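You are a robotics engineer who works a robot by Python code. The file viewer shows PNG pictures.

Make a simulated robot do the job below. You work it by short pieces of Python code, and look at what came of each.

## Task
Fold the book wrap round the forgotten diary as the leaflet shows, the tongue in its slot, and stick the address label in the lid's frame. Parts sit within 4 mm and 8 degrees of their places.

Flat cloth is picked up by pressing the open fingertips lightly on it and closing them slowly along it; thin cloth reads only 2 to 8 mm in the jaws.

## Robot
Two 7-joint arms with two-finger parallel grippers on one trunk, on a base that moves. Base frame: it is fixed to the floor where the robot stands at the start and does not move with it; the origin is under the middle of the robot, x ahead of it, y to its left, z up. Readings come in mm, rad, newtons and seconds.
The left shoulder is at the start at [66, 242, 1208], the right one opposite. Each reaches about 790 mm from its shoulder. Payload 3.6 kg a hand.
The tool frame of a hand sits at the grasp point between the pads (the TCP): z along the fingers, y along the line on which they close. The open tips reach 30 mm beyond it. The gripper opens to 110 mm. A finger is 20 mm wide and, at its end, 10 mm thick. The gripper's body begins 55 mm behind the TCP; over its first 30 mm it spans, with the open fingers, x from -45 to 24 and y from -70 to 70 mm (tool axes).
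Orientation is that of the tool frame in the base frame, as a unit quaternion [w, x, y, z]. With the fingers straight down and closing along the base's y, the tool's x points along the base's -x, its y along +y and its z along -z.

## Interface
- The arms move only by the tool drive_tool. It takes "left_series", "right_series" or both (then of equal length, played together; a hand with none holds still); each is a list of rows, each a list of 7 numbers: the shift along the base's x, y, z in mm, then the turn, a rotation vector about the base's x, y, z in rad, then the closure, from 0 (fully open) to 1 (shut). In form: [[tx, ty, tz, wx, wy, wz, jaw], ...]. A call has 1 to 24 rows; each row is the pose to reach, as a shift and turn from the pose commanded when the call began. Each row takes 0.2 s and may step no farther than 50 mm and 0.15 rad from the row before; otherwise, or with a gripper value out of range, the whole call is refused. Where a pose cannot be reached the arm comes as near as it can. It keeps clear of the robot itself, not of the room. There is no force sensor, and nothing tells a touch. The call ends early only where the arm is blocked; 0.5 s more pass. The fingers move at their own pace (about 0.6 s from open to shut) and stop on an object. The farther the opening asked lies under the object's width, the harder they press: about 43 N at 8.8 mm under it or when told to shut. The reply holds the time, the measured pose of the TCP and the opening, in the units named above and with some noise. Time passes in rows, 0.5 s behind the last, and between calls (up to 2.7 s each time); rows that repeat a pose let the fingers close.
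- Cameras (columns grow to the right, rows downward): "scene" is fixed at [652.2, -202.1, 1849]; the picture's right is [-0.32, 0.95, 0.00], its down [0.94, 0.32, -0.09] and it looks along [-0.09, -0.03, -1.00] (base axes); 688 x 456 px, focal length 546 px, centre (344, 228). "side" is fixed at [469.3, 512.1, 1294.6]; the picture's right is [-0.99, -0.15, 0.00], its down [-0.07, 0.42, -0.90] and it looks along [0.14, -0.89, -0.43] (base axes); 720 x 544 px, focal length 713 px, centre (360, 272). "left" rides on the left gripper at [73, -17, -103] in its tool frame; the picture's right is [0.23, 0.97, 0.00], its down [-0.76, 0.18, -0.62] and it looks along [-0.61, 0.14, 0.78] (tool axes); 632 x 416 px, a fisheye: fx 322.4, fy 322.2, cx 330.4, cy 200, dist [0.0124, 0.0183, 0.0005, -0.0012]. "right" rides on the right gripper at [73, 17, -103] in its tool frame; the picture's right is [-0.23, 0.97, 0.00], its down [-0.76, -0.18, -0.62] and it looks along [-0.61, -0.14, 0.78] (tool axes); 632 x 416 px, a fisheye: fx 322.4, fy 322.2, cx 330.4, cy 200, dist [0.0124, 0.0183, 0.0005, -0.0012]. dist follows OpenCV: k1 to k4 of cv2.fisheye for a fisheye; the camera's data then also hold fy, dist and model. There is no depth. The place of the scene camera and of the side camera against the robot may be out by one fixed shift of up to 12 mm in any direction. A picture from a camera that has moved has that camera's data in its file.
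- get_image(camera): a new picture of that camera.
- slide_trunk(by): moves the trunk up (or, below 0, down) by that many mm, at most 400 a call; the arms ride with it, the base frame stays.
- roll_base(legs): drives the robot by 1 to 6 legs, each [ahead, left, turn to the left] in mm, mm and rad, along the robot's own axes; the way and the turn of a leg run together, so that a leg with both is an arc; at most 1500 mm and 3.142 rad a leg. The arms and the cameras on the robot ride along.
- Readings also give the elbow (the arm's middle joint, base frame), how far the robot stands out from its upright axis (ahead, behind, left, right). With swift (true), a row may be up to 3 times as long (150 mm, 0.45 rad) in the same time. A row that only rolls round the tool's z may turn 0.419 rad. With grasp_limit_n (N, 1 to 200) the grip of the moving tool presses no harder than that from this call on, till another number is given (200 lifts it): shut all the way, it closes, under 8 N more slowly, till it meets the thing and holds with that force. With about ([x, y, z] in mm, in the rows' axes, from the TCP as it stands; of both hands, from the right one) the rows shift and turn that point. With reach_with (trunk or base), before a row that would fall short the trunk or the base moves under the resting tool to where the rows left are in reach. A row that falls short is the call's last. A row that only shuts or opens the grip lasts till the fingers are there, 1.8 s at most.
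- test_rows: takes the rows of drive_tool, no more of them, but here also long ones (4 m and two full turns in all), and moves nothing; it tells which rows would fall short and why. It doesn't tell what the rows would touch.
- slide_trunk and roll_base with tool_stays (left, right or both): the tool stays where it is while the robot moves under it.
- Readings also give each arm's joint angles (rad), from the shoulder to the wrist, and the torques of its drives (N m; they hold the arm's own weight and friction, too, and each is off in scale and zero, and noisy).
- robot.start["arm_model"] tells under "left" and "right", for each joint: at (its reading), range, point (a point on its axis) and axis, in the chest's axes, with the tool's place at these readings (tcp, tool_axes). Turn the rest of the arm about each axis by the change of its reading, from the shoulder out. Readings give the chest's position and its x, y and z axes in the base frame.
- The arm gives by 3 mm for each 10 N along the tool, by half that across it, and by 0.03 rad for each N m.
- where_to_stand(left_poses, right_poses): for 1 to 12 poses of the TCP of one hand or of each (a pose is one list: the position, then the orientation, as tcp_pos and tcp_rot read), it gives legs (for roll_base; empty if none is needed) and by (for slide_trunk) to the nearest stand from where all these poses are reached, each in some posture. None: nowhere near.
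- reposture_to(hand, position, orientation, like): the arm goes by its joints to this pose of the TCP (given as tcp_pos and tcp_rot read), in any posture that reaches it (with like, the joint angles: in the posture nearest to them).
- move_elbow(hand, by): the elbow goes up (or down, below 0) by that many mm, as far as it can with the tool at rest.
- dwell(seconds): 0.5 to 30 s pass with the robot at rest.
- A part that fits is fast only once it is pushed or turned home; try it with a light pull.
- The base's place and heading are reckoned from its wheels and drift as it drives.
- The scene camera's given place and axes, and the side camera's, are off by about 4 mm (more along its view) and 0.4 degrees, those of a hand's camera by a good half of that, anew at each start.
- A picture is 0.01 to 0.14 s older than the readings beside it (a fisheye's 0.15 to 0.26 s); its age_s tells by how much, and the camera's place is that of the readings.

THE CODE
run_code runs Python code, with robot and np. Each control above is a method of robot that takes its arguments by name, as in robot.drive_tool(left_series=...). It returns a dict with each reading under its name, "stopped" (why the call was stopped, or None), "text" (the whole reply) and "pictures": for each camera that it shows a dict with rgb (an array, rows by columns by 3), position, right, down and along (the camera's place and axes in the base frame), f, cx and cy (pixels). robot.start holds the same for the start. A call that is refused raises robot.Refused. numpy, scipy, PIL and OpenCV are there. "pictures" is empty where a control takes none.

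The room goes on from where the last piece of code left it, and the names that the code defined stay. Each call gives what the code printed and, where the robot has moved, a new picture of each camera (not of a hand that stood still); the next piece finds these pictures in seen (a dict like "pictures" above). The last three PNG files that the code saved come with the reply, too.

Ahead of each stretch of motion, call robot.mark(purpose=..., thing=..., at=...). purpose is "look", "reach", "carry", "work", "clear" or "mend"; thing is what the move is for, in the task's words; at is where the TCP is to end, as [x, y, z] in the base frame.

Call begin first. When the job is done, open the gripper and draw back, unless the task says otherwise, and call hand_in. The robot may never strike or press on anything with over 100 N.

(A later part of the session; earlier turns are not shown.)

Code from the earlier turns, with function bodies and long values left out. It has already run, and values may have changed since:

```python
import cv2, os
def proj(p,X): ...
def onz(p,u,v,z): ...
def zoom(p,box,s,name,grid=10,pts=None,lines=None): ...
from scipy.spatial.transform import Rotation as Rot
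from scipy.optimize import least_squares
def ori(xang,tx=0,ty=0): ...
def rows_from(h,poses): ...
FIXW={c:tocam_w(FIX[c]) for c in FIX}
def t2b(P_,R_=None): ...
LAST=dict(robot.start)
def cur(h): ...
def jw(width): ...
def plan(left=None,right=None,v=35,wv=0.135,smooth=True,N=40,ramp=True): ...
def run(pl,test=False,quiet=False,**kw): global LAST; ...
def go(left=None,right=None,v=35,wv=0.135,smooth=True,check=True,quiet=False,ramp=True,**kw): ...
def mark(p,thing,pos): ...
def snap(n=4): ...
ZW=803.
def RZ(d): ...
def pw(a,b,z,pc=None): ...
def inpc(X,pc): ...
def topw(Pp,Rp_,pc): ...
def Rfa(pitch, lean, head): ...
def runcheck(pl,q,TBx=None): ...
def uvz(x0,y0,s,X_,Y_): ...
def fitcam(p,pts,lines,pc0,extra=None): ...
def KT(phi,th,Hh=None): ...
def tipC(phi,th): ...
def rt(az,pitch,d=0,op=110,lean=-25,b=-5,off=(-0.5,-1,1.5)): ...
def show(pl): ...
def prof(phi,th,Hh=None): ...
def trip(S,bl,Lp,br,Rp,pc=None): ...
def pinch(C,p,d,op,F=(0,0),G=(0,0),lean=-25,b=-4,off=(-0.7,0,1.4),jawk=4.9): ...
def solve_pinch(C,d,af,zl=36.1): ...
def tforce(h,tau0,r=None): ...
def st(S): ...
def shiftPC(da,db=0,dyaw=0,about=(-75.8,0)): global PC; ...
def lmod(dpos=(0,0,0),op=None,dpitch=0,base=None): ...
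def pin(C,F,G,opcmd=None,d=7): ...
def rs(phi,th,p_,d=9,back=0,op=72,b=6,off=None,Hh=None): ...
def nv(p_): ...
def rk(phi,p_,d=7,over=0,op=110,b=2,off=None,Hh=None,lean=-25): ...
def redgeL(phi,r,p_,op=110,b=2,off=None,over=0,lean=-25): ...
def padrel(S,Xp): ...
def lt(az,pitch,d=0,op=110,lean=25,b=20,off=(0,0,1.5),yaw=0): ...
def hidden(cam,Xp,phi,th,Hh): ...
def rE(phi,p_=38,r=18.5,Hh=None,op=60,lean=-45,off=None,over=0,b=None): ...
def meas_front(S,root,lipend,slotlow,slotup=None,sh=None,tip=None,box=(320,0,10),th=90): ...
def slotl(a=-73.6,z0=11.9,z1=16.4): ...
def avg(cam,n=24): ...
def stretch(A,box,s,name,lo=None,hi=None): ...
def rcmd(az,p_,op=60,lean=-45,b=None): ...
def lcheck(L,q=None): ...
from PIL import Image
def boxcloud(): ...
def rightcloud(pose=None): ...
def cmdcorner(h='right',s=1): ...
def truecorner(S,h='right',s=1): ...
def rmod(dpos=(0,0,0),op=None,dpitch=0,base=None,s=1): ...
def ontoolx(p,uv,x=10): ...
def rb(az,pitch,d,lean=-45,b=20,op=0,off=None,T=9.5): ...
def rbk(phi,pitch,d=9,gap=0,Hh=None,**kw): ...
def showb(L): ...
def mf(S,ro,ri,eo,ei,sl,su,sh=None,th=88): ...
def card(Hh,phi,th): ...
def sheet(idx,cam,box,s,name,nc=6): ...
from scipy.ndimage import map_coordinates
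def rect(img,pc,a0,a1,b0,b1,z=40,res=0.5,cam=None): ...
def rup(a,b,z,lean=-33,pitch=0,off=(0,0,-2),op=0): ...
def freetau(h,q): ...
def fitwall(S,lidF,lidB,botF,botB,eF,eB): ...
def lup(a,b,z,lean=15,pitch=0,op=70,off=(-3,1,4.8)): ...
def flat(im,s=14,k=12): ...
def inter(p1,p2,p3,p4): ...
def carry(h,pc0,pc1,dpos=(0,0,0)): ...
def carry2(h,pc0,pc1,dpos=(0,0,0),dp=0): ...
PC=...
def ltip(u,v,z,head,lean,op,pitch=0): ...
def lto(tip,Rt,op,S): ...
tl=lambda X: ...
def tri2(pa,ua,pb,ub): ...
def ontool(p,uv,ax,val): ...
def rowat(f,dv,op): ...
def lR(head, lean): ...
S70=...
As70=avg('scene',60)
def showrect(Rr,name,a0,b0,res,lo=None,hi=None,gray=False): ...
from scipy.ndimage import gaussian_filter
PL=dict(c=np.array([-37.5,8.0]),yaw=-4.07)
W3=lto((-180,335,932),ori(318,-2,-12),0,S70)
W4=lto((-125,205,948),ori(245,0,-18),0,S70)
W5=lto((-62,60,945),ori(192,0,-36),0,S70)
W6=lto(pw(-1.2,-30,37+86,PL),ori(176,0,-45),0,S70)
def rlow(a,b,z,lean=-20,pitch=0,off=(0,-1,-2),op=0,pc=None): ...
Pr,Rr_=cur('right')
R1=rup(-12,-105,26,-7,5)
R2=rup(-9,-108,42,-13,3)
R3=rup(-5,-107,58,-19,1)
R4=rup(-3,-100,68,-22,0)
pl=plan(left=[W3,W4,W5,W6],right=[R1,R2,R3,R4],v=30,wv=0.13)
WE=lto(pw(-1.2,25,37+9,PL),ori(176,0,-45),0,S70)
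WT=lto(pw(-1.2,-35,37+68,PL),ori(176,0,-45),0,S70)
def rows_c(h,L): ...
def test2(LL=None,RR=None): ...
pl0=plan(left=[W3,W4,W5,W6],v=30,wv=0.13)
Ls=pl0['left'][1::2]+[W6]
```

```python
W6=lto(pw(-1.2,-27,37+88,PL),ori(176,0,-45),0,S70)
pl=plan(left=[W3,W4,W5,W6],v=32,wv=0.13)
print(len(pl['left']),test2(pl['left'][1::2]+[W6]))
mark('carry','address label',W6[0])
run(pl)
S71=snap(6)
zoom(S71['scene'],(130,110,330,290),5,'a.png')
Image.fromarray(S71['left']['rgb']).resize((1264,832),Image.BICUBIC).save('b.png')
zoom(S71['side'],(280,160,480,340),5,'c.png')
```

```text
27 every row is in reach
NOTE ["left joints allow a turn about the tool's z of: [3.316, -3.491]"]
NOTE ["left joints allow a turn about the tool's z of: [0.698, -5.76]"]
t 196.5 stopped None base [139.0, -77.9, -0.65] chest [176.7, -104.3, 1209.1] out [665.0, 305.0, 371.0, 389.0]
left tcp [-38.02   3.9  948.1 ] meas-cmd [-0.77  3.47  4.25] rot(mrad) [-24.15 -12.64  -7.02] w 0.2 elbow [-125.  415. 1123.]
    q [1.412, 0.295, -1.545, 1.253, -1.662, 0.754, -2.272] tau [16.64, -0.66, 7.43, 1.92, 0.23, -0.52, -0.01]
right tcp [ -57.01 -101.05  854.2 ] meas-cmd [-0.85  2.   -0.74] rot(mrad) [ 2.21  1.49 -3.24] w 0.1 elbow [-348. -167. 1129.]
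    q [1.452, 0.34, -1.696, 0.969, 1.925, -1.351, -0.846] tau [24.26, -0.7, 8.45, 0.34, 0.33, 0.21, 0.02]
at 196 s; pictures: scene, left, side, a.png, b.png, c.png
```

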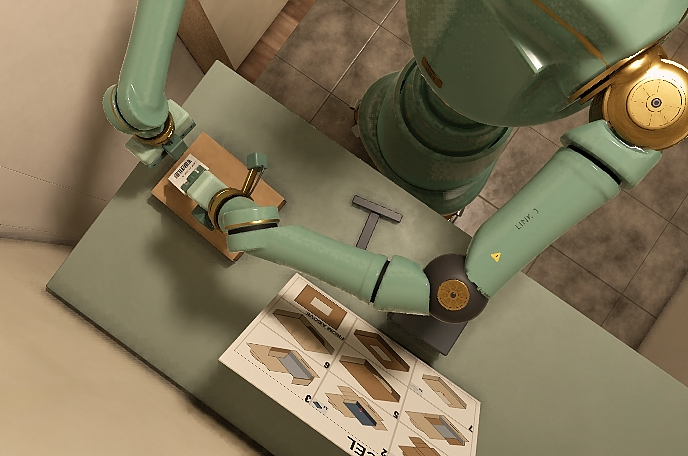

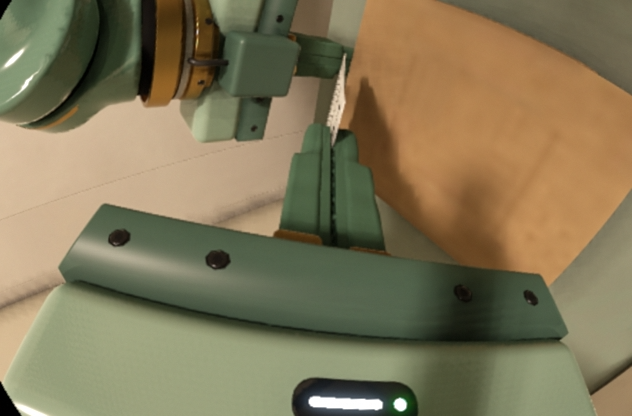

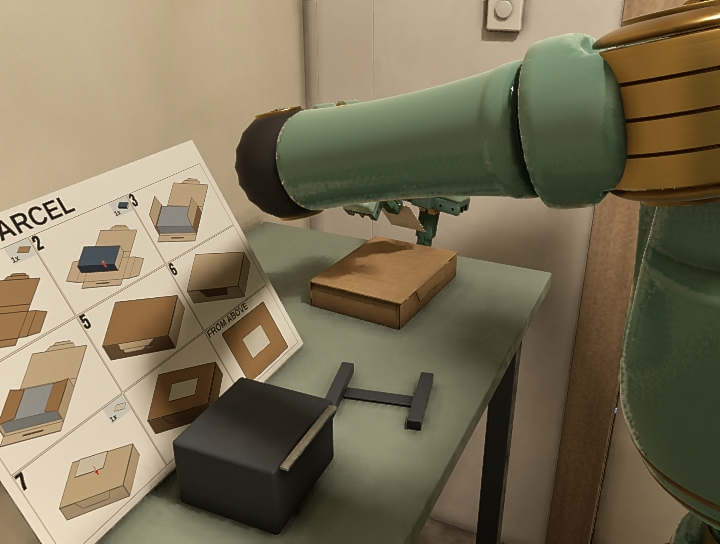

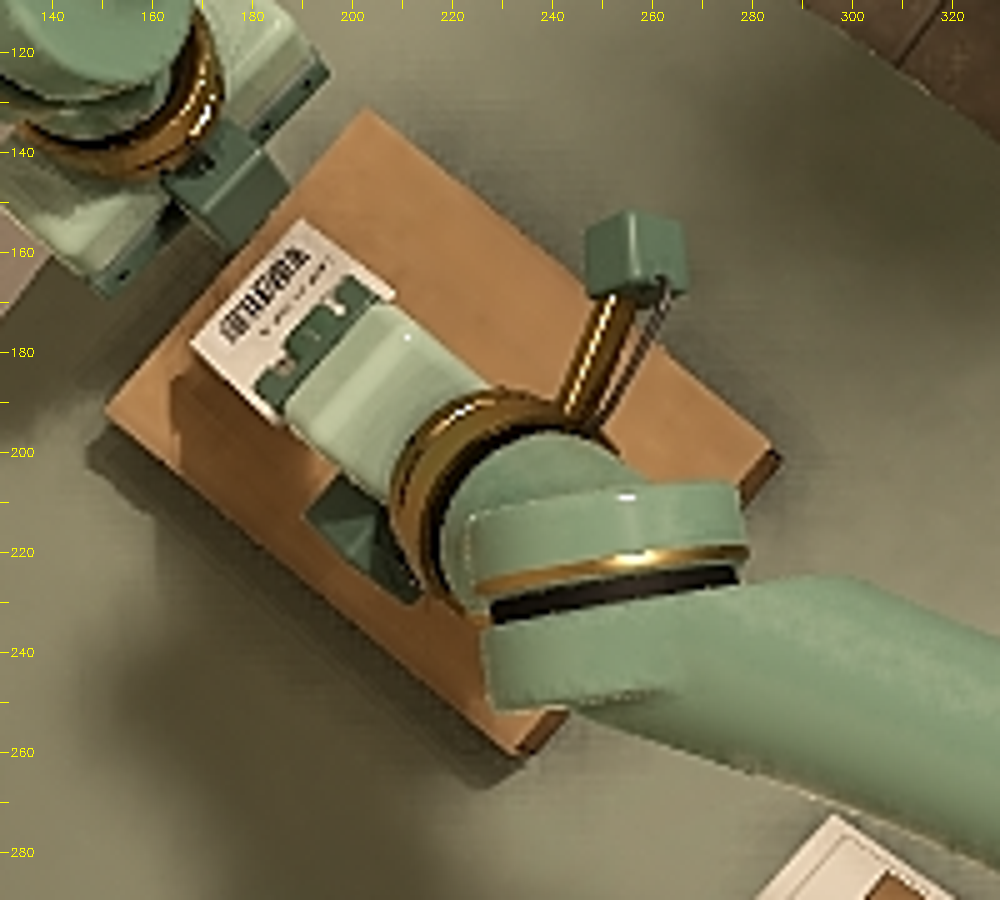

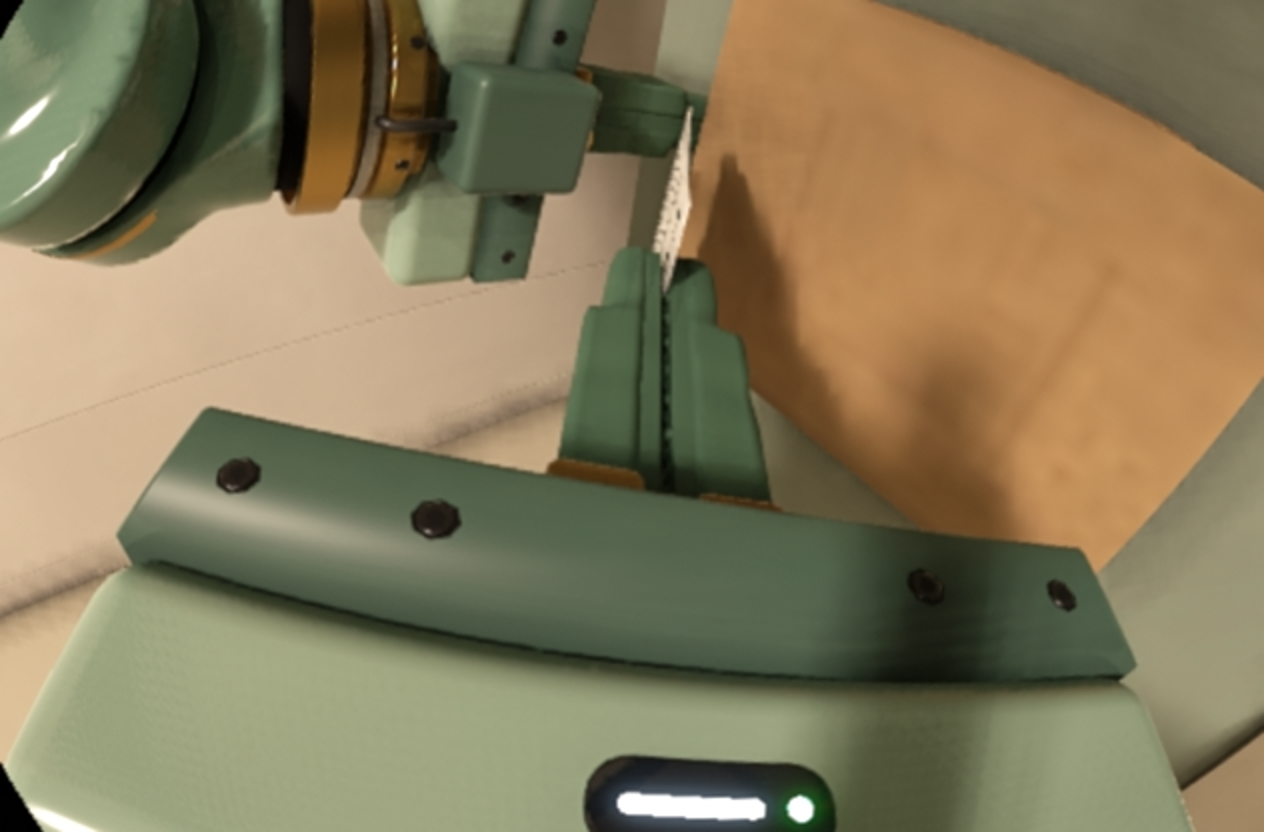

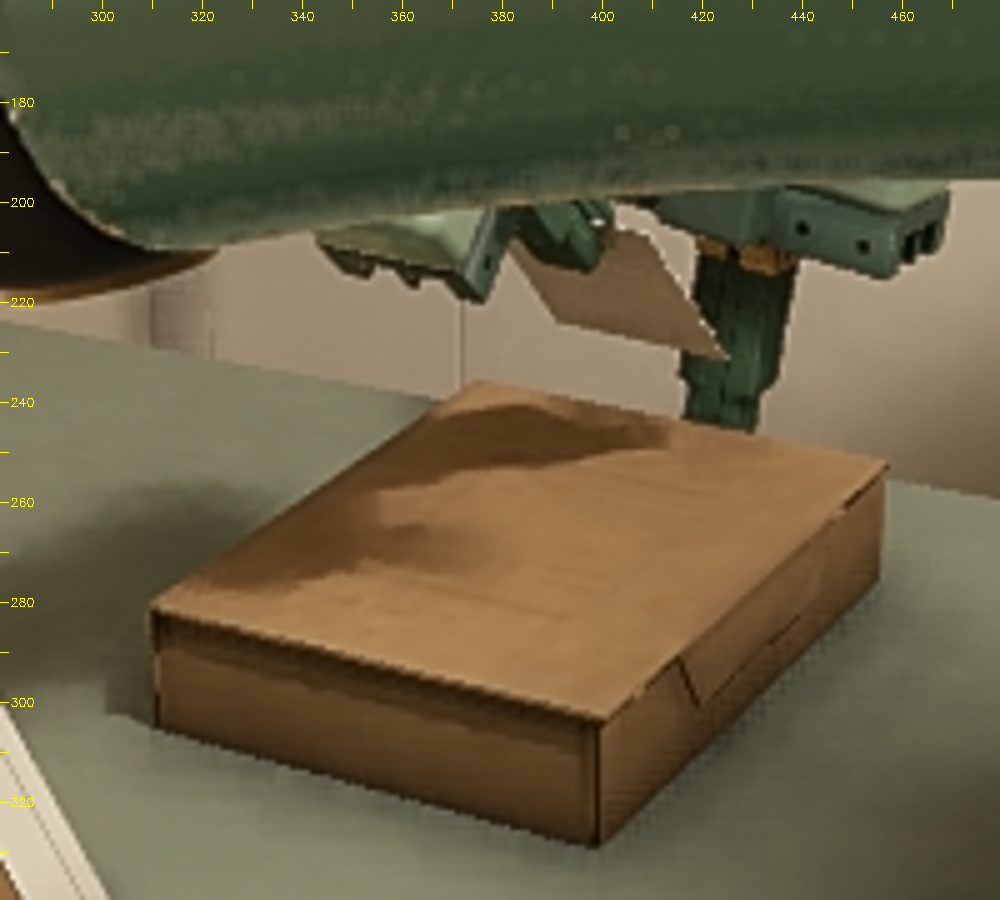

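```python
Al=avg('left',24); pl_=dict(S71['left']); pl_['rgb']=Al.astype('uint8')
P_,R_=S71['left']['hp']
lab=[P_+R_@np.array(x) for x in [(30,0,13),(30,0,103),(-30,0,103),(-30,0,13),(30,0,13)]]
lid=[pw(a,b,37,PL) for a,b in [(75,99.3),(75,-99.3),(-75,-99.3),(-75,99.3),(75,99.3)]]
frm=[pw(a-1.2,b+.9,37,PL) for a,b in [(34,49),(34,-49),(-34,-49),(-34,49),(34,49)]]
zoom(pl_,(300,30,380,160),8,'a.png',lines=[lab])
zoom(pl_,(320,0,632,300),3.4,'b.png',lines=[lid,frm])
zoom(pl_,(300,30,380,160),8,'c.png')
print(inpc(P_+R_@[0,0,30],PL),(RZ(-PL['yaw'])@R_).round(3))
```

```text
[[  0.57 -26.88 124.74]] [[-1.    0.01  0.02]
 [-0.01  0.67 -0.74]
 [-0.02 -0.74 -0.67]]
at 196 s; pictures: a.png, b.png, c.png
```

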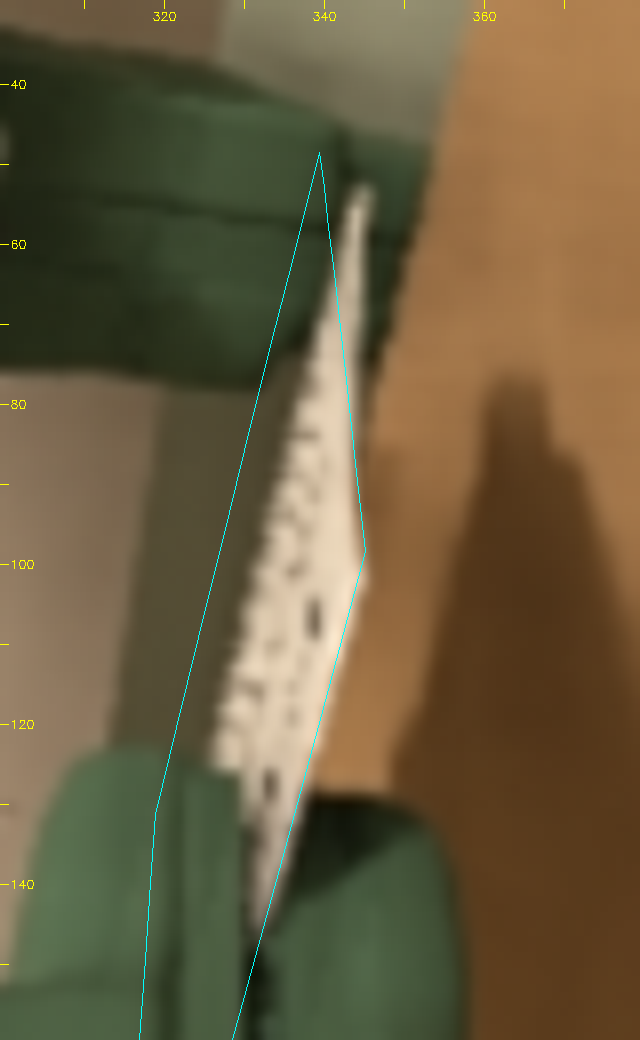

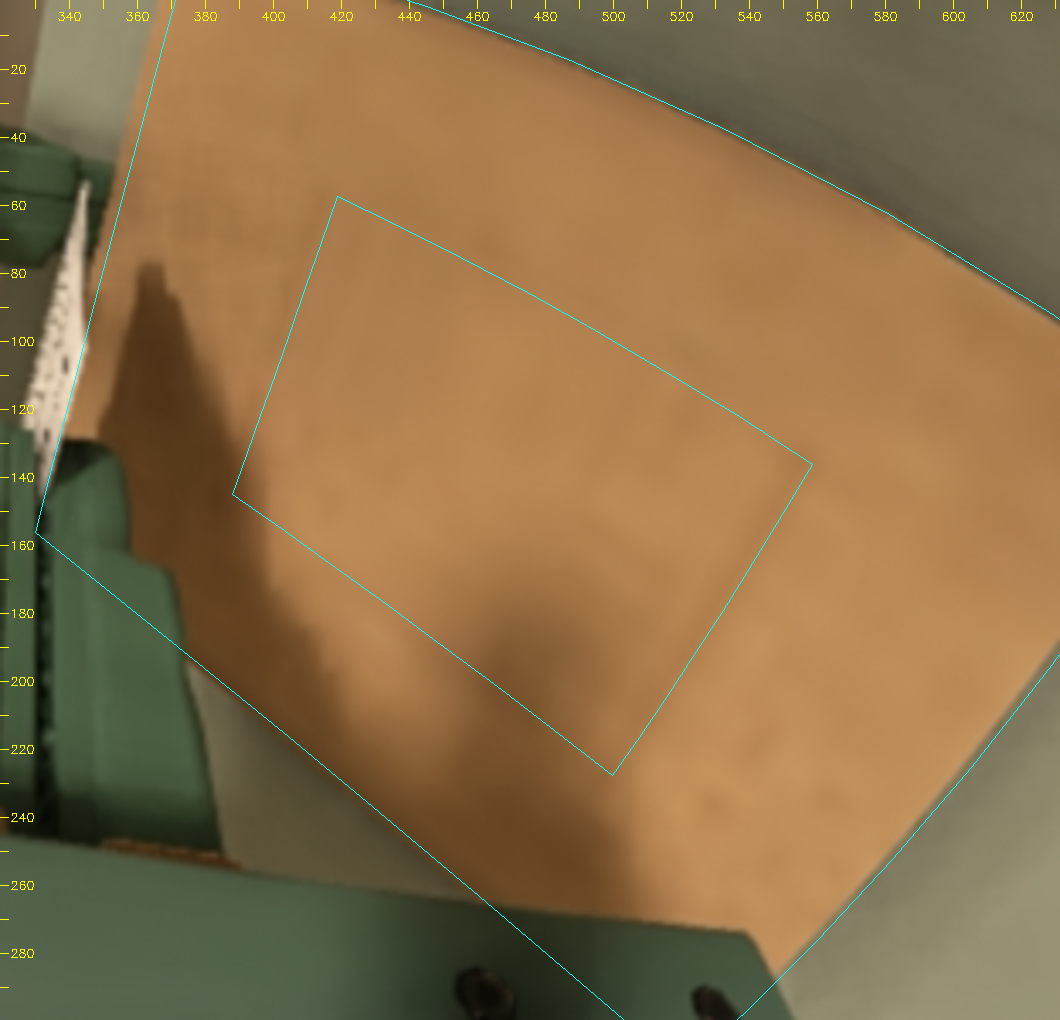

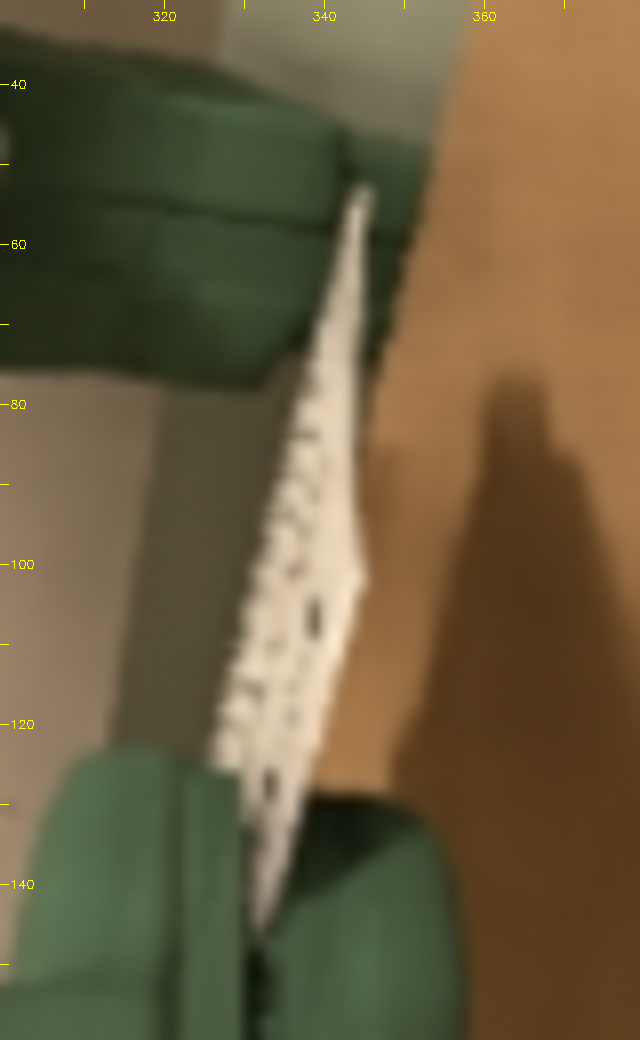

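```python
def edgepts(A,p,pc,segs,z,half=5,n=14,feat=None):
    F=feat if feat is not None else (A[...,0]-A[...,1])/(A.sum(2)+30)
    out=[]
    for (A0,B0),(t0,t1) in segs:
        for t in np.linspace(t0,t1,n):
            X=np.array(A0)+(np.array(B0)-np.array(A0))*t; X2=X+(np.array(B0)-np.array(A0))*.01
            u0=proj(p,pw(*X,z,pc))[0]; u1=proj(p,pw(*X2,z,pc))[0]; d=(u1-u0)/np.linalg.norm(u1-u0); nn=np.array([-d[1],d[0]])
            if not(half+2<u0[0]<A.shape[1]-half-2 and half+2<u0[1]<A.shape[0]-half-2): continue
            s=np.arange(-half,half+.01,.1); prof=np.mean([map_coordinates(F,[(u0[1]+k*d[1]+s*nn[1]),(u0[0]+k*d[0]+s*nn[0])],order=3) for k in(-2,-1,0,1,2)],0)
            g=np.abs(np.gradient(prof)); i=np.argmax(g); w=g*(np.abs(s-s[i])<1.5); s0=(w*s).sum()/w.sum()
            out.append((((*A0,z),(*B0,z)),u0+s0*nn))
    return out
back=((75,99.3),(75,-99.3)); right_=((75,-99.3),(-75,-99.3)); front=((-75,-99.3),(-75,99.3)); left_=((-75,99.3),(75,99.3))
E=edgepts(Al,pl_,PL,[(back,(.62,.9)),(right_,(.62,.92)),(front,(.3,.7)),(left_,(.05,.6))],37,half=7,n=6)
im=pl_['rgb'].copy()
for _,uv in E: cv2.circle(im,(int(round(uv[0])),int(round(uv[1]))),1,(0,255,255),-1)
zoom(im,(320,0,632,300),3.4,'a.png')
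PL2,dzL=fitcam(pl_,[],E,PL); print(PL2,dzL)
As71=avg('scene',30); Ad71=avg('side',30)
zoom(As71.astype('uint8'),(140,120,220,200),12,'b.png'); zoom(Ad71.astype('uint8'),(365,195,465,265),10,'c.png')
```

```text
da,db,dz,dyaw [-1.01 -2.    2.24 -1.97] res [ 0.9  1.2  0.2 -5.3  0.4 -4.4  1.2  0.8  1.1  1.7 -3.1 -2.  -1.1  0.2  1.9 -0.2  0.9  2.2 -0.6]
{'c': array([-38.64,   6.07]), 'yaw': np.float64(-6.039497313095924)} 2.242678554462438
at 196 s; pictures: a.png, b.png, c.png
```

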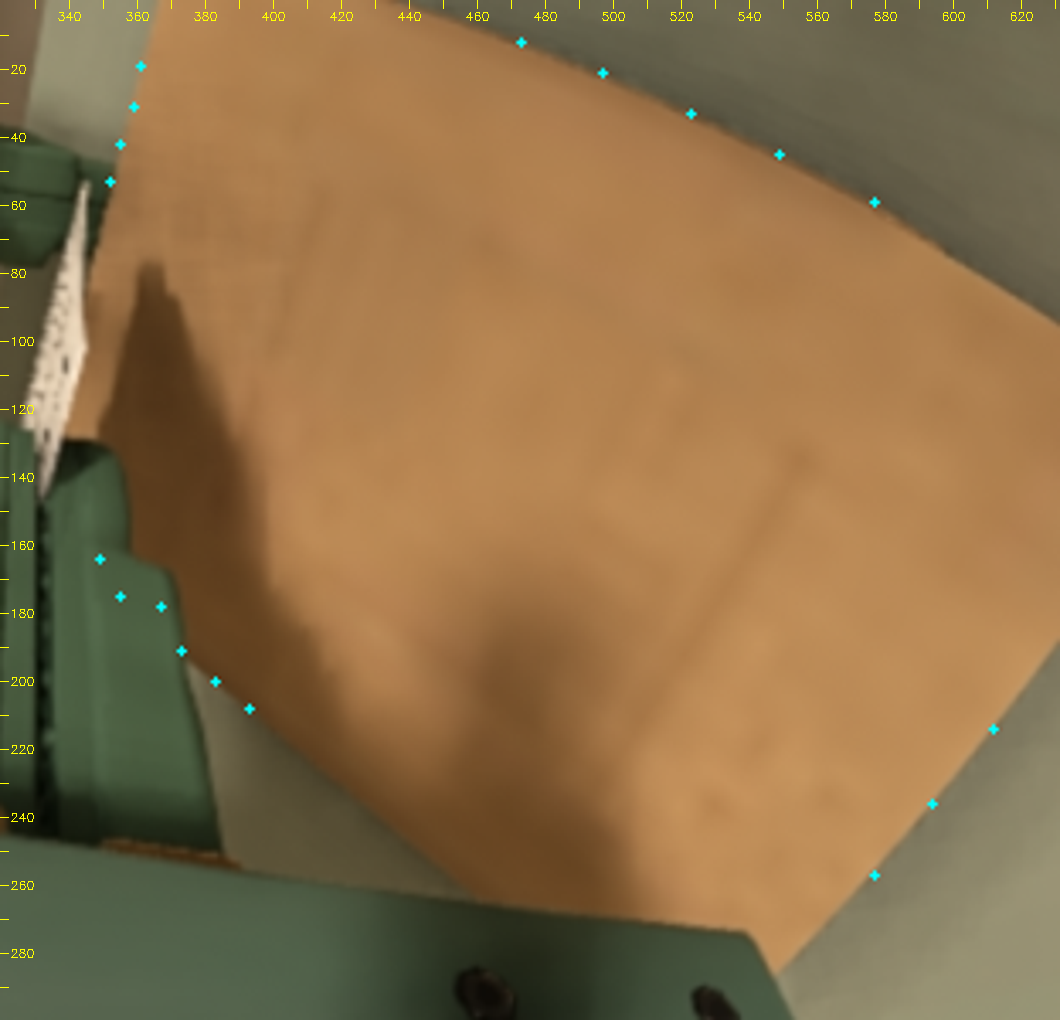

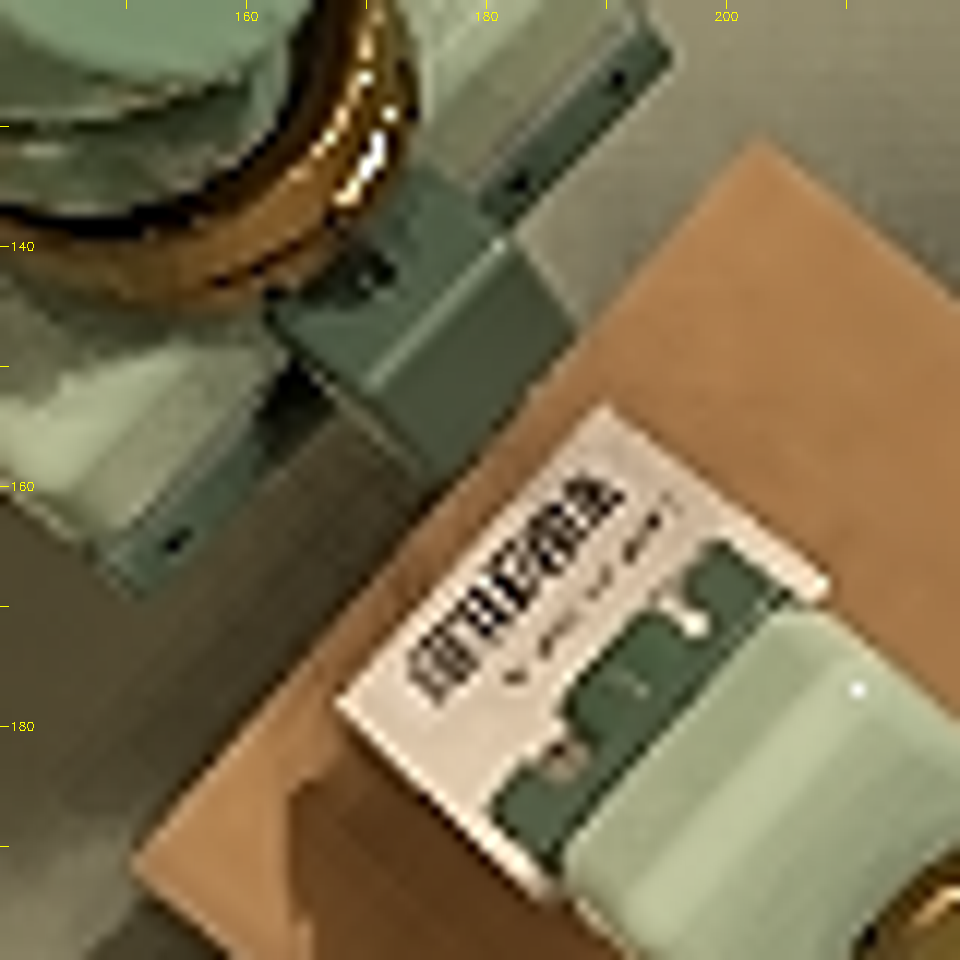

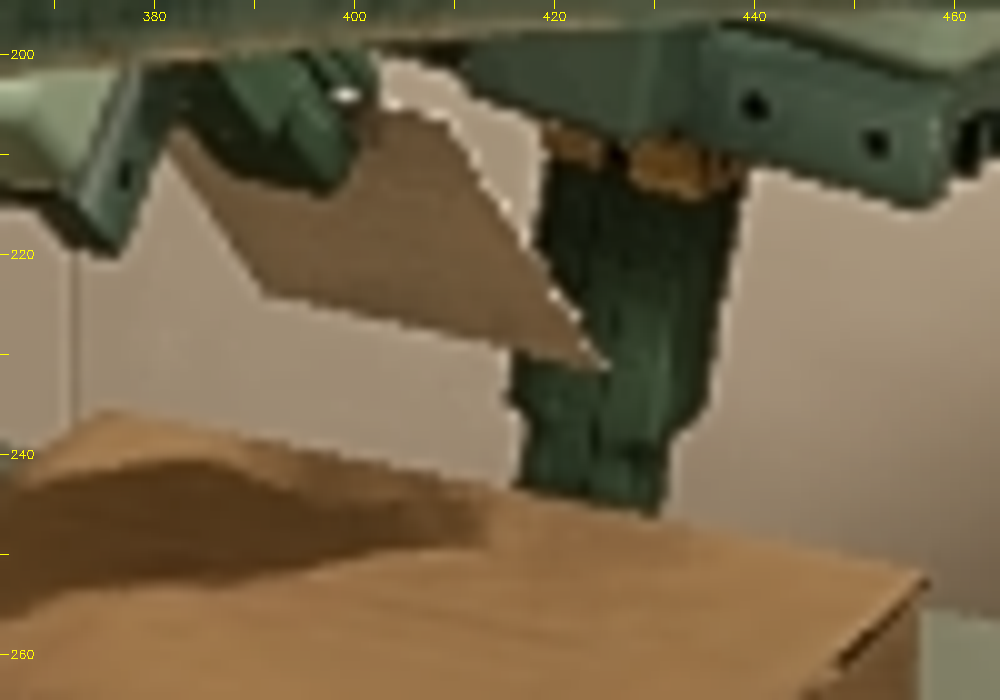

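```python
E=edgepts(Al,pl_,PL,[(back,(.3,.66)),(right_,(.7,.9)),(front,(.3,.75)),(left_,(.36,.64))],37,half=7,n=6)
PL2,dzL=fitcam(pl_,[],E,PL); print(PL2,dzL)
ZL=37+dzL
print('tip in lid frame (left cam)',inpc(P_+R_@[0,0,30],PL2)-[0,0,ZL])
Rl=rect(Al,PL2,-95,95,-120,120,z=ZL,res=0.25,cam=pl_); g=Rl.mean(2); hp_=g-gaussian_filter(g,16)
showrect(np.repeat(hp_[...,None],3,2),'a.png',-95,-120,.25,-4,4)
# fixed cameras: shift each so that the lid's corners match one common lid frame
P0=dict(c=np.array([-37.5,6.0]),yaw=-4.0); ZC=40.5
def fixcam(p,pts):
    def f(x):
        q=dict(p); q['position']=p['position']+x[:3]; r=Rot.from_rotvec(x[3:]).as_matrix()
        for k in('right','down','along'): q[k]=r@p[k]
        return q
    s=least_squares(lambda x:np.concatenate([proj(f(x),pw(*X,P0))[0]-uv for X,uv in pts]+[x[:3]*.05,x[3:]*40]),np.zeros(6)); print(s.x.round(3),s.fun[:-6].round(2)); return f(s.x)
cs=fixcam(FIXW['scene'],[((-75,-99.3,ZC),(202.6,130.8)),((75,-99.3,ZC),(150.2,191.3)),((75,99.3,ZC),(232,260.3)),((-75,99.3,ZC),(283.5,198.5))])
cd=fixcam(FIXW['side'],[((-75,-99.3,ZC),uvz(365,195,10,932,575)),((75,-99.3,ZC),uvz(365,195,10,100,410)),((75,99.3,ZC),uvz(280,160,5,148,604)),((-75,99.3,ZC),uvz(280,160,5,603,722))])
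for us,ud in [((604,400),(612,372)),((332,701),(263,293))]:
    print('free corner',inpc(tri2(cs,uvz(140,120,12,*us),cd,uvz(365,195,10,*ud)),P0)-[0,0,ZC])
print('held corner',inpc(tri2(cs,uvz(140,120,12,835,584),cd,uvz(365,195,10,445,120)),P0)-[0,0,ZC])
for x in [(30,4,102),(-30,4,102),(30,0,13)]: print('model',x,inpc(P_+R_@x,PL2)-[0,0,ZL])
print(ontool(S71['left'],uvz(300,30,8,367,184),0,30),ontool(S71['left'],uvz(300,30,8,368,575),0,30))
```

```text
da,db,dz,dyaw [-0.14 -1.38  2.13  0.39] res [-0.5 -0.2 -0.6 -0.1 -0.2 -0.8  0.5  0.4  0.5  0.5 -0.1 -0.2 -0.1 -0.1 -0.8  0.2  0.2  0.1  0.2  0.3  0.1  0.1]
{'c': array([-37.73,   6.64]), 'yaw': np.float64(-3.6823168144707346)} 2.128022716310546
tip in lid frame (left cam) [[  0.53 -25.51  85.61]]
[-2.72 -3.1   5.47  0.   -0.    0.  ] [ 0.43  0.1  -0.18  0.57 -0.73 -0.09  0.48 -0.61]
[-9.68 -2.6   3.79  0.   -0.01  0.01] [-0.2   0.46 -0.04 -0.33 -0.24  0.12  0.47 -0.26]
free corner [[-27.98 -78.64  33.6 ]]
free corner [[ 33.08 -78.78  35.5 ]]
held corner [[-29.32 -13.68  96.5 ]]
model (30, 4, 102) [[-28.42 -76.11  33.64]]
model (-30, 4, 102) [[ 31.56 -76.23  34.97]]
model (30, 0, 13) [[-29.69 -12.86  96.37]]
[30.   3.4 94.8] [30.  0. 10.]
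at 196 s; pictures: a.png
```

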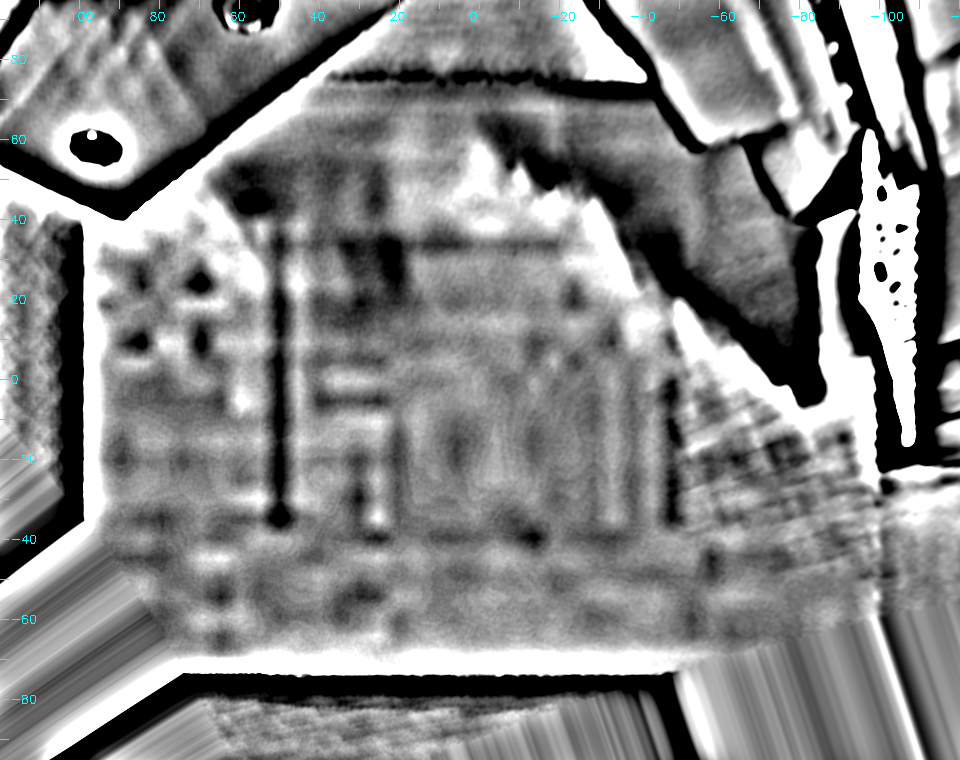

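```python
from scipy.optimize import minimize
def chain(h,lean,gw=0.0125):
    a0=np.radians(90-lean); Ls=np.array([18,18,18,18.]); x0=np.array([-np.cos(a0),h-np.sin(a0)])*[1,1]
    def pts(t):
        an=a0+np.cumsum(t); return np.vstack([x0,x0+np.cumsum(np.stack([-Ls*np.cos(an),-Ls*np.sin(an)],1),0)])
    def E(t):
        p=pts(t); return .5*(t**2).sum()+gw*((p[1:,1]+p[:-1,1])/2).sum()/18*.55
    s=minimize(E,np.zeros(4),constraints=[dict(type='ineq',fun=lambda t:pts(t)[1:,1])],method='SLSQP',options=dict(ftol=1e-12,maxiter=300))
    return pts(s.x),np.degrees(s.x)
print(chain(86,47.7)[0][-1]-[0,86])
for h in [60,46,44,40,35,30,25,20,15,12,10]:
    p,t=chain(h,55); print(h,p[-1].round(1),p[:,1].round(1),t.round(0))
PL=PL2; HD=180+PL['yaw']
def ltar(a,b,h,lean,S,op=0): return lto(pw(a,b,ZL+h,PL),ori(HD,0,-lean),op,S)
TA=-0.6-0.3; TBF=0.6-45
K=[ltar(TA,TBF-chain(h,55)[0][-1,0],h,55,S71) for h in (49,40,30,20,12)]
print(test2(K)); TR=rightcloud(); lcheck(K)
```

```text
[-50.98 -52.24]
60 [-56.9  14.3] [59.4 48.5 37.2 25.7 14.3] [2. 1. 1. 0.]
46 [-56.9   0.3] [45.4 34.5 23.2 11.7  0.3] [2. 1. 1. 0.]
44 [-58.2   0. ] [43.4 32.7 21.8 10.9  0. ] [ 2.  1.  0. -0.]
40 [-61.1   0. ] [39.4 29.2 19.3  9.6  0. ] [-1. -1. -1. -1.]
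35 [-64.   0.] [34.4 24.9 16.1  7.8  0. ] [-3. -3. -2. -1.]
30 [-66.4   0. ] [29.4 20.5 12.8  6.1  0. ] [-5. -5. -3. -2.]
25 [-68.2   0. ] [24.4 16.1  9.6  4.4  0. ] [-7. -6. -5. -2.]
20 [-69.7   0. ] [19.4 11.7  6.3  2.7  0. ] [-10.  -8.  -6.  -3.]
15 [-70.7   0. ] [14.4  7.3  3.1  1.   0. ] [-12. -10.  -7.  -4.]
12 [-71.1   0. ] [11.4  4.7  1.2  0.   0. ] [-13. -11.  -7.  -4.]
10 [-71.5   0. ] [9.4 3.3 0.6 0.  0. ] [-15. -11.  -7.  -2.]
every row is in reach
op 0 [-3.  9. 84.] f-box 38.8 b-box 44 tab 77 78 R 77 leaf 56 70 0.0 [ 1.24  0.4  -1.45  1.28 -1.55  0.66 -2.46] [-139.  453. 1078.]
op 0 [-3. 13. 75.] f-box 29.8 b-box 38 tab 68 69 R 84 leaf 49 65 0.0 [ 1.22  0.4  -1.44  1.27 -1.54  0.66 -2.49] [-141.  455. 1073.]
op 0 [-3. 18. 65.] f-box 19.8 b-box 34 tab 58 59 R 93 leaf 42 60 0.0 [ 1.2   0.41 -1.44  1.26 -1.52  0.66 -2.53] [-144.  458. 1067.]
op 0 [-3. 21. 55.] f-box 9.9 b-box 31 tab 48 49 R 100 leaf 36 55 0.0 [ 1.17  0.41 -1.43  1.25 -1.51  0.65 -2.56] [-147.  458. 1062.]
op 0 [-3. 23. 47.] f-box 1.9 b-box 28 tab 40 41 R 106 leaf 32 50 0.0 [ 1.16  0.4  -1.42  1.23 -1.5   0.65 -2.59] [-149.  458. 1057.]
at 196 s; pictures: scene, side
```

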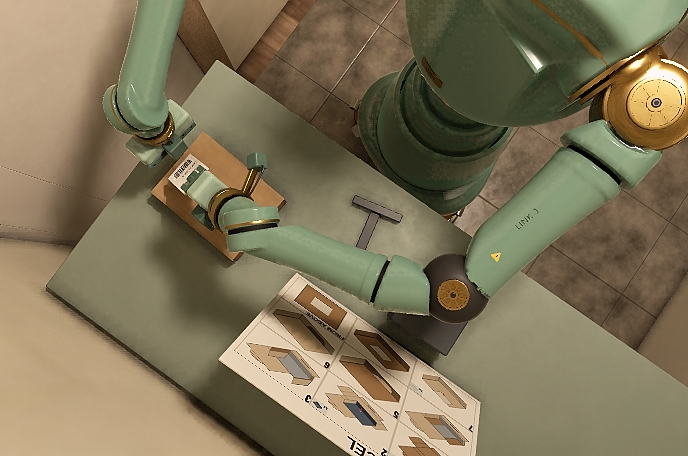

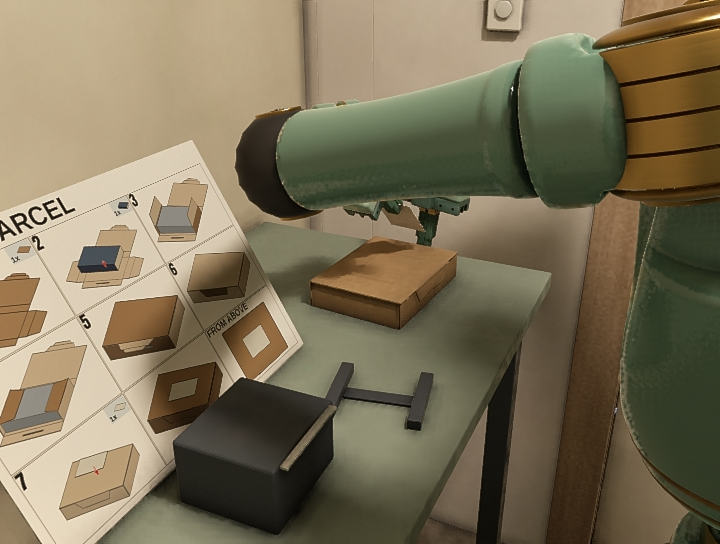

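```python
LE=52
p,_=chain(53,LE); print(p[-1])
K0=ltar(TA,TBF-p[-1,0]+0.8,53,LE,S71)
mark('carry','address label',K0[0])
go(left=[K0],v=14,wv=0.06)
S72=snap(6); As72=avg('scene',20); Ad72=avg('side',20)
P_,R_=S72['left']['hp']; print(inpc(P_+R_@[0,0,30],PL)-[0,0,ZL],(RZ(-PL['yaw'])@R_).round(3))
zoom(As72.astype('uint8'),(165,140,245,220),12,'a.png'); zoom(Ad72.astype('uint8'),(345,215,445,285),10,'b.png')
Image.fromarray(S72['left']['rgb']).resize((1264,832),Image.BICUBIC).save('c.png')
```

```text
[-54.55   4.51]
test 5 rows: every row is in reach
NOTE ["left joints allow a turn about the tool's z of: [0.524, -5.411]"]
t 197.9 stopped None base [139.0, -78.0, -0.65] chest [176.7, -104.3, 1209.1] out [665.0, 305.0, 408.0, 389.0]
left tcp [-38.52  40.37 913.2 ] meas-cmd [-2.65  2.03  3.62] rot(mrad) [-20.67 -17.52  -2.19] w 0.2 elbow [-133.  453. 1094.]
    q [1.286, 0.412, -1.494, 1.33, -1.602, 0.661, -2.372] tau [15.39, -1.53, 8.03, 2.46, 0.45, -0.4, -0.04]
right tcp [ -57.01 -101.05  854.2 ] meas-cmd [-0.85  2.   -0.74] rot(mrad) [ 2.21  1.49 -3.24] w 0.1 elbow [-348. -167. 1129.]
    q [1.452, 0.34, -1.696, 0.969, 1.925, -1.351, -0.846] tau [24.47, -0.46, 8.07, 0.16, 0.23, 0.23, 0.01]
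[[-2.72 10.26 52.39]] [[-1.   -0.    0.01]
 [-0.01  0.62 -0.79]
 [-0.   -0.79 -0.62]]
at 198 s; pictures: scene, left, side, a.png, b.png, c.png
```

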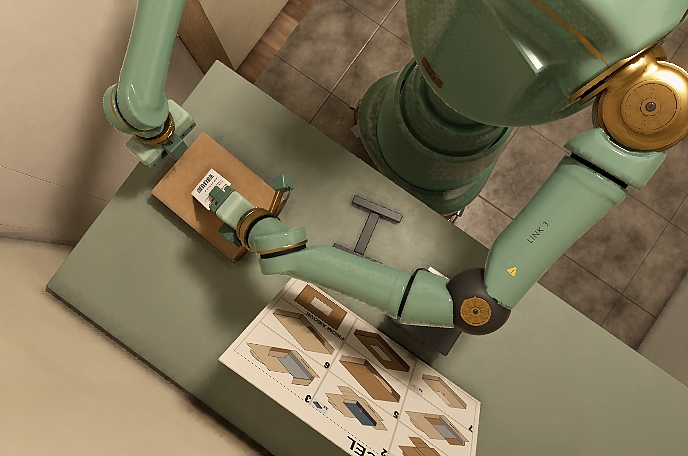

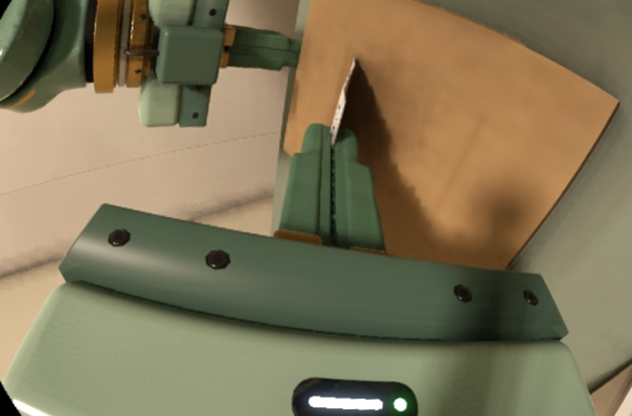

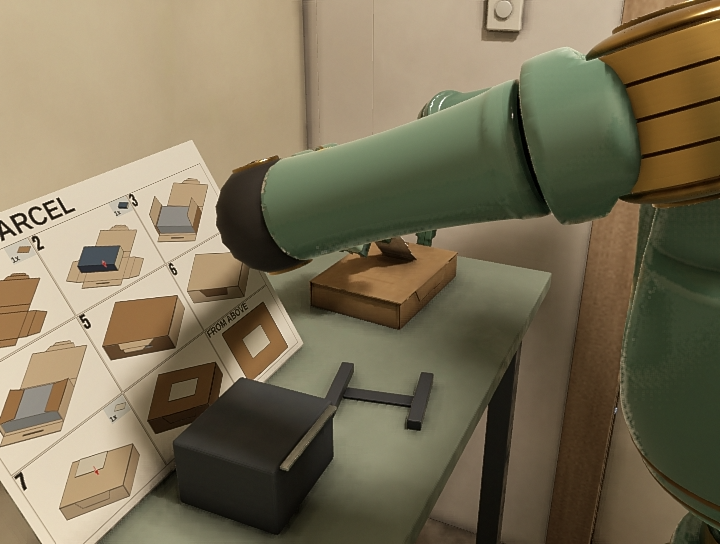

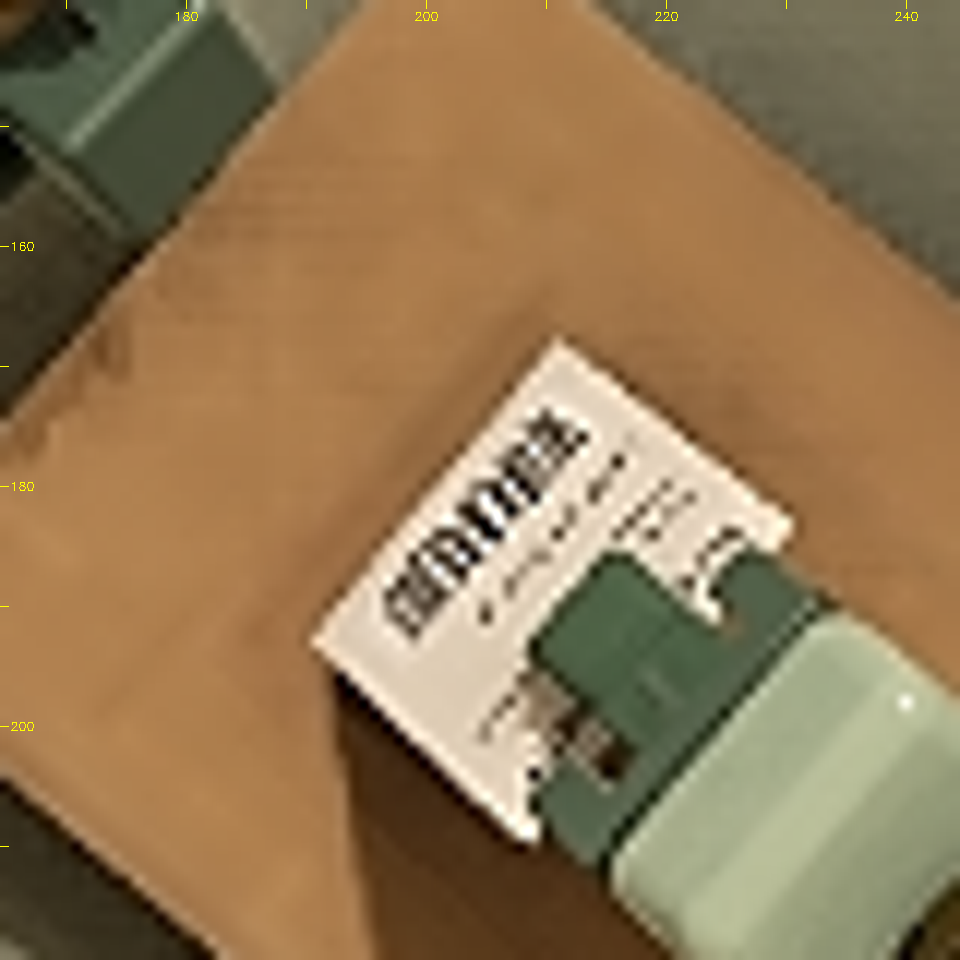

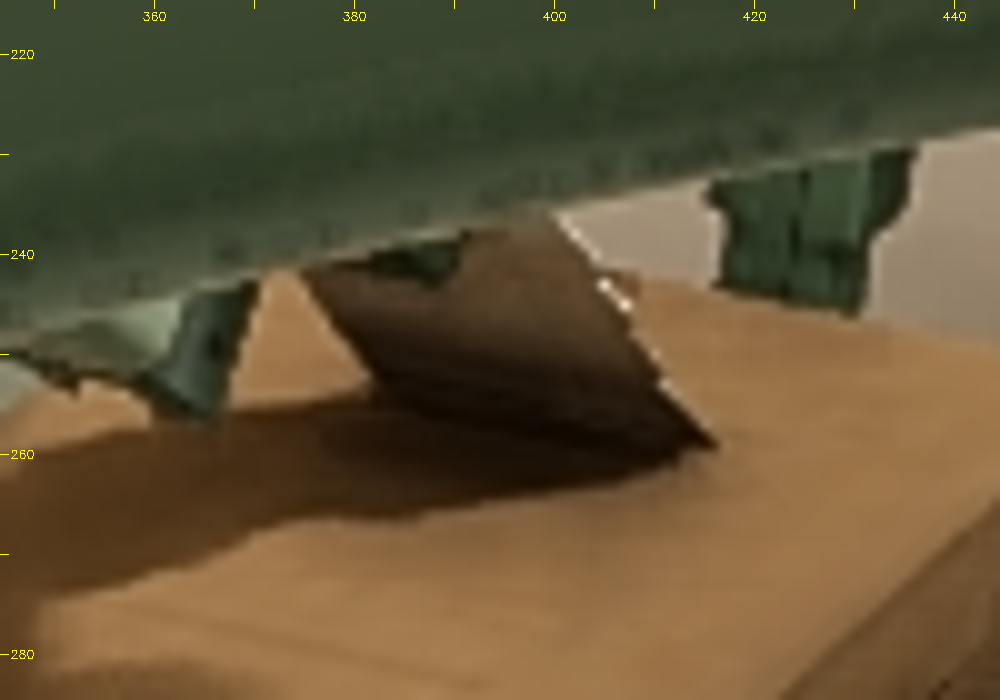

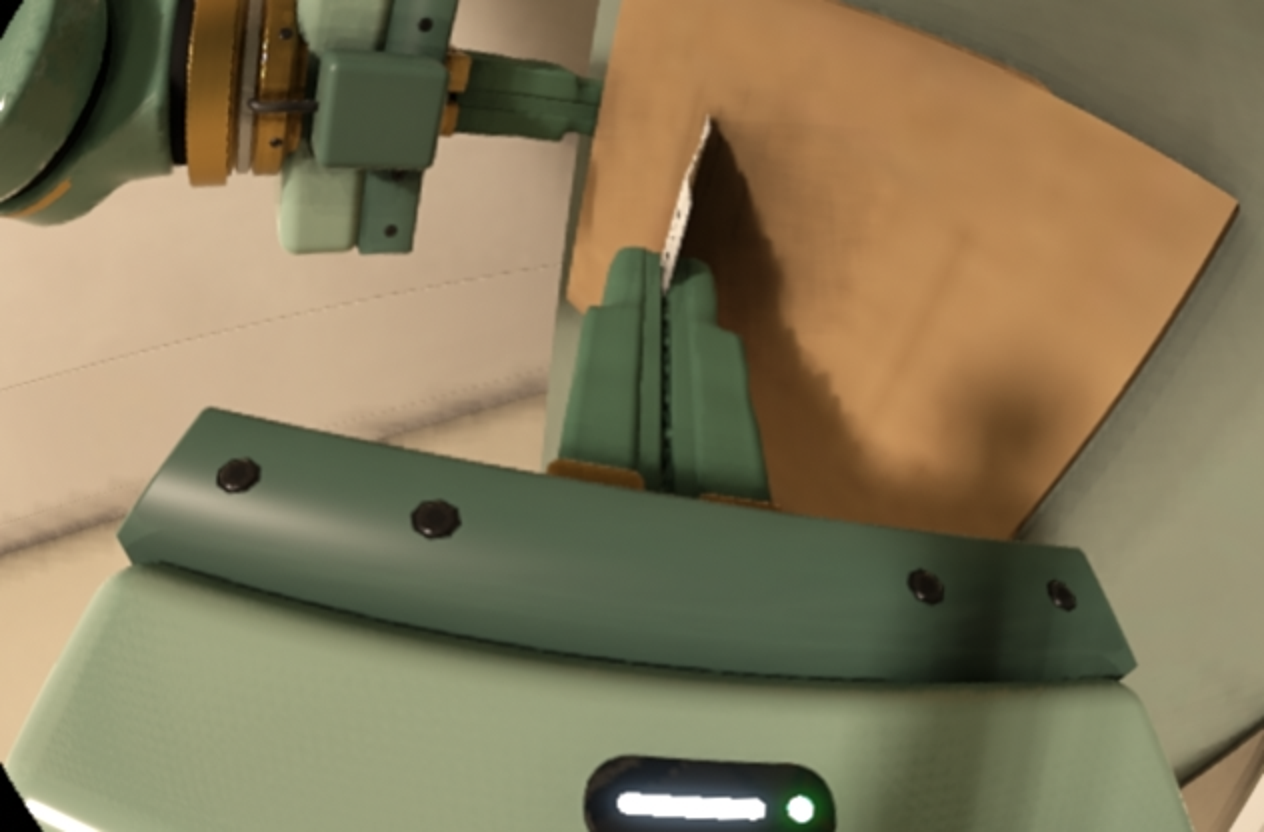

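```python
for us,ud in [((558,335),(722,447)),((308,640),(378,385))]:
    print('free corner',inpc(tri2(cs,uvz(165,140,12,*us),cd,uvz(345,215,10,*ud)),P0)-[0,0,ZC],'on lid',inpc(onz(cs,*uvz(165,140,12,*us),ZW+ZC),P0))
print('held corner',inpc(onz(cs,*uvz(165,140,12,798,523),ZW+ZC+52.4+17*.62),P0))
Rs=rect(As72,P0,-60,60,-70,70,z=ZC,res=0.15,cam=cs); showrect(Rs,'a.png',-60,-70,.15)
R0=rect(As70,P0,-60,60,-70,70,z=ZC,res=0.15,cam=cs); g=R0.mean(2); showrect(np.repeat((g-gaussian_filter(g,40))[...,None],3,2),'b.png',-60,-70,.15,-7,7)
zoom(S72['left'],(300,30,400,160),8,'c.png')
print(ontool(S72['left'],(354.5,57.5),0,30))
```

```text
free corner [[-31.78 -41.52   1.8 ]] on lid [[-32.03 -42.24  40.5 ]]
free corner [[ 28.72 -40.9   -0.4 ]] on lid [[ 28.83 -40.68  40.5 ]]
held corner [[-33.3   22.5  103.44]]
[30.   8.5 87. ]
at 198 s; pictures: a.png, b.png, c.png
```

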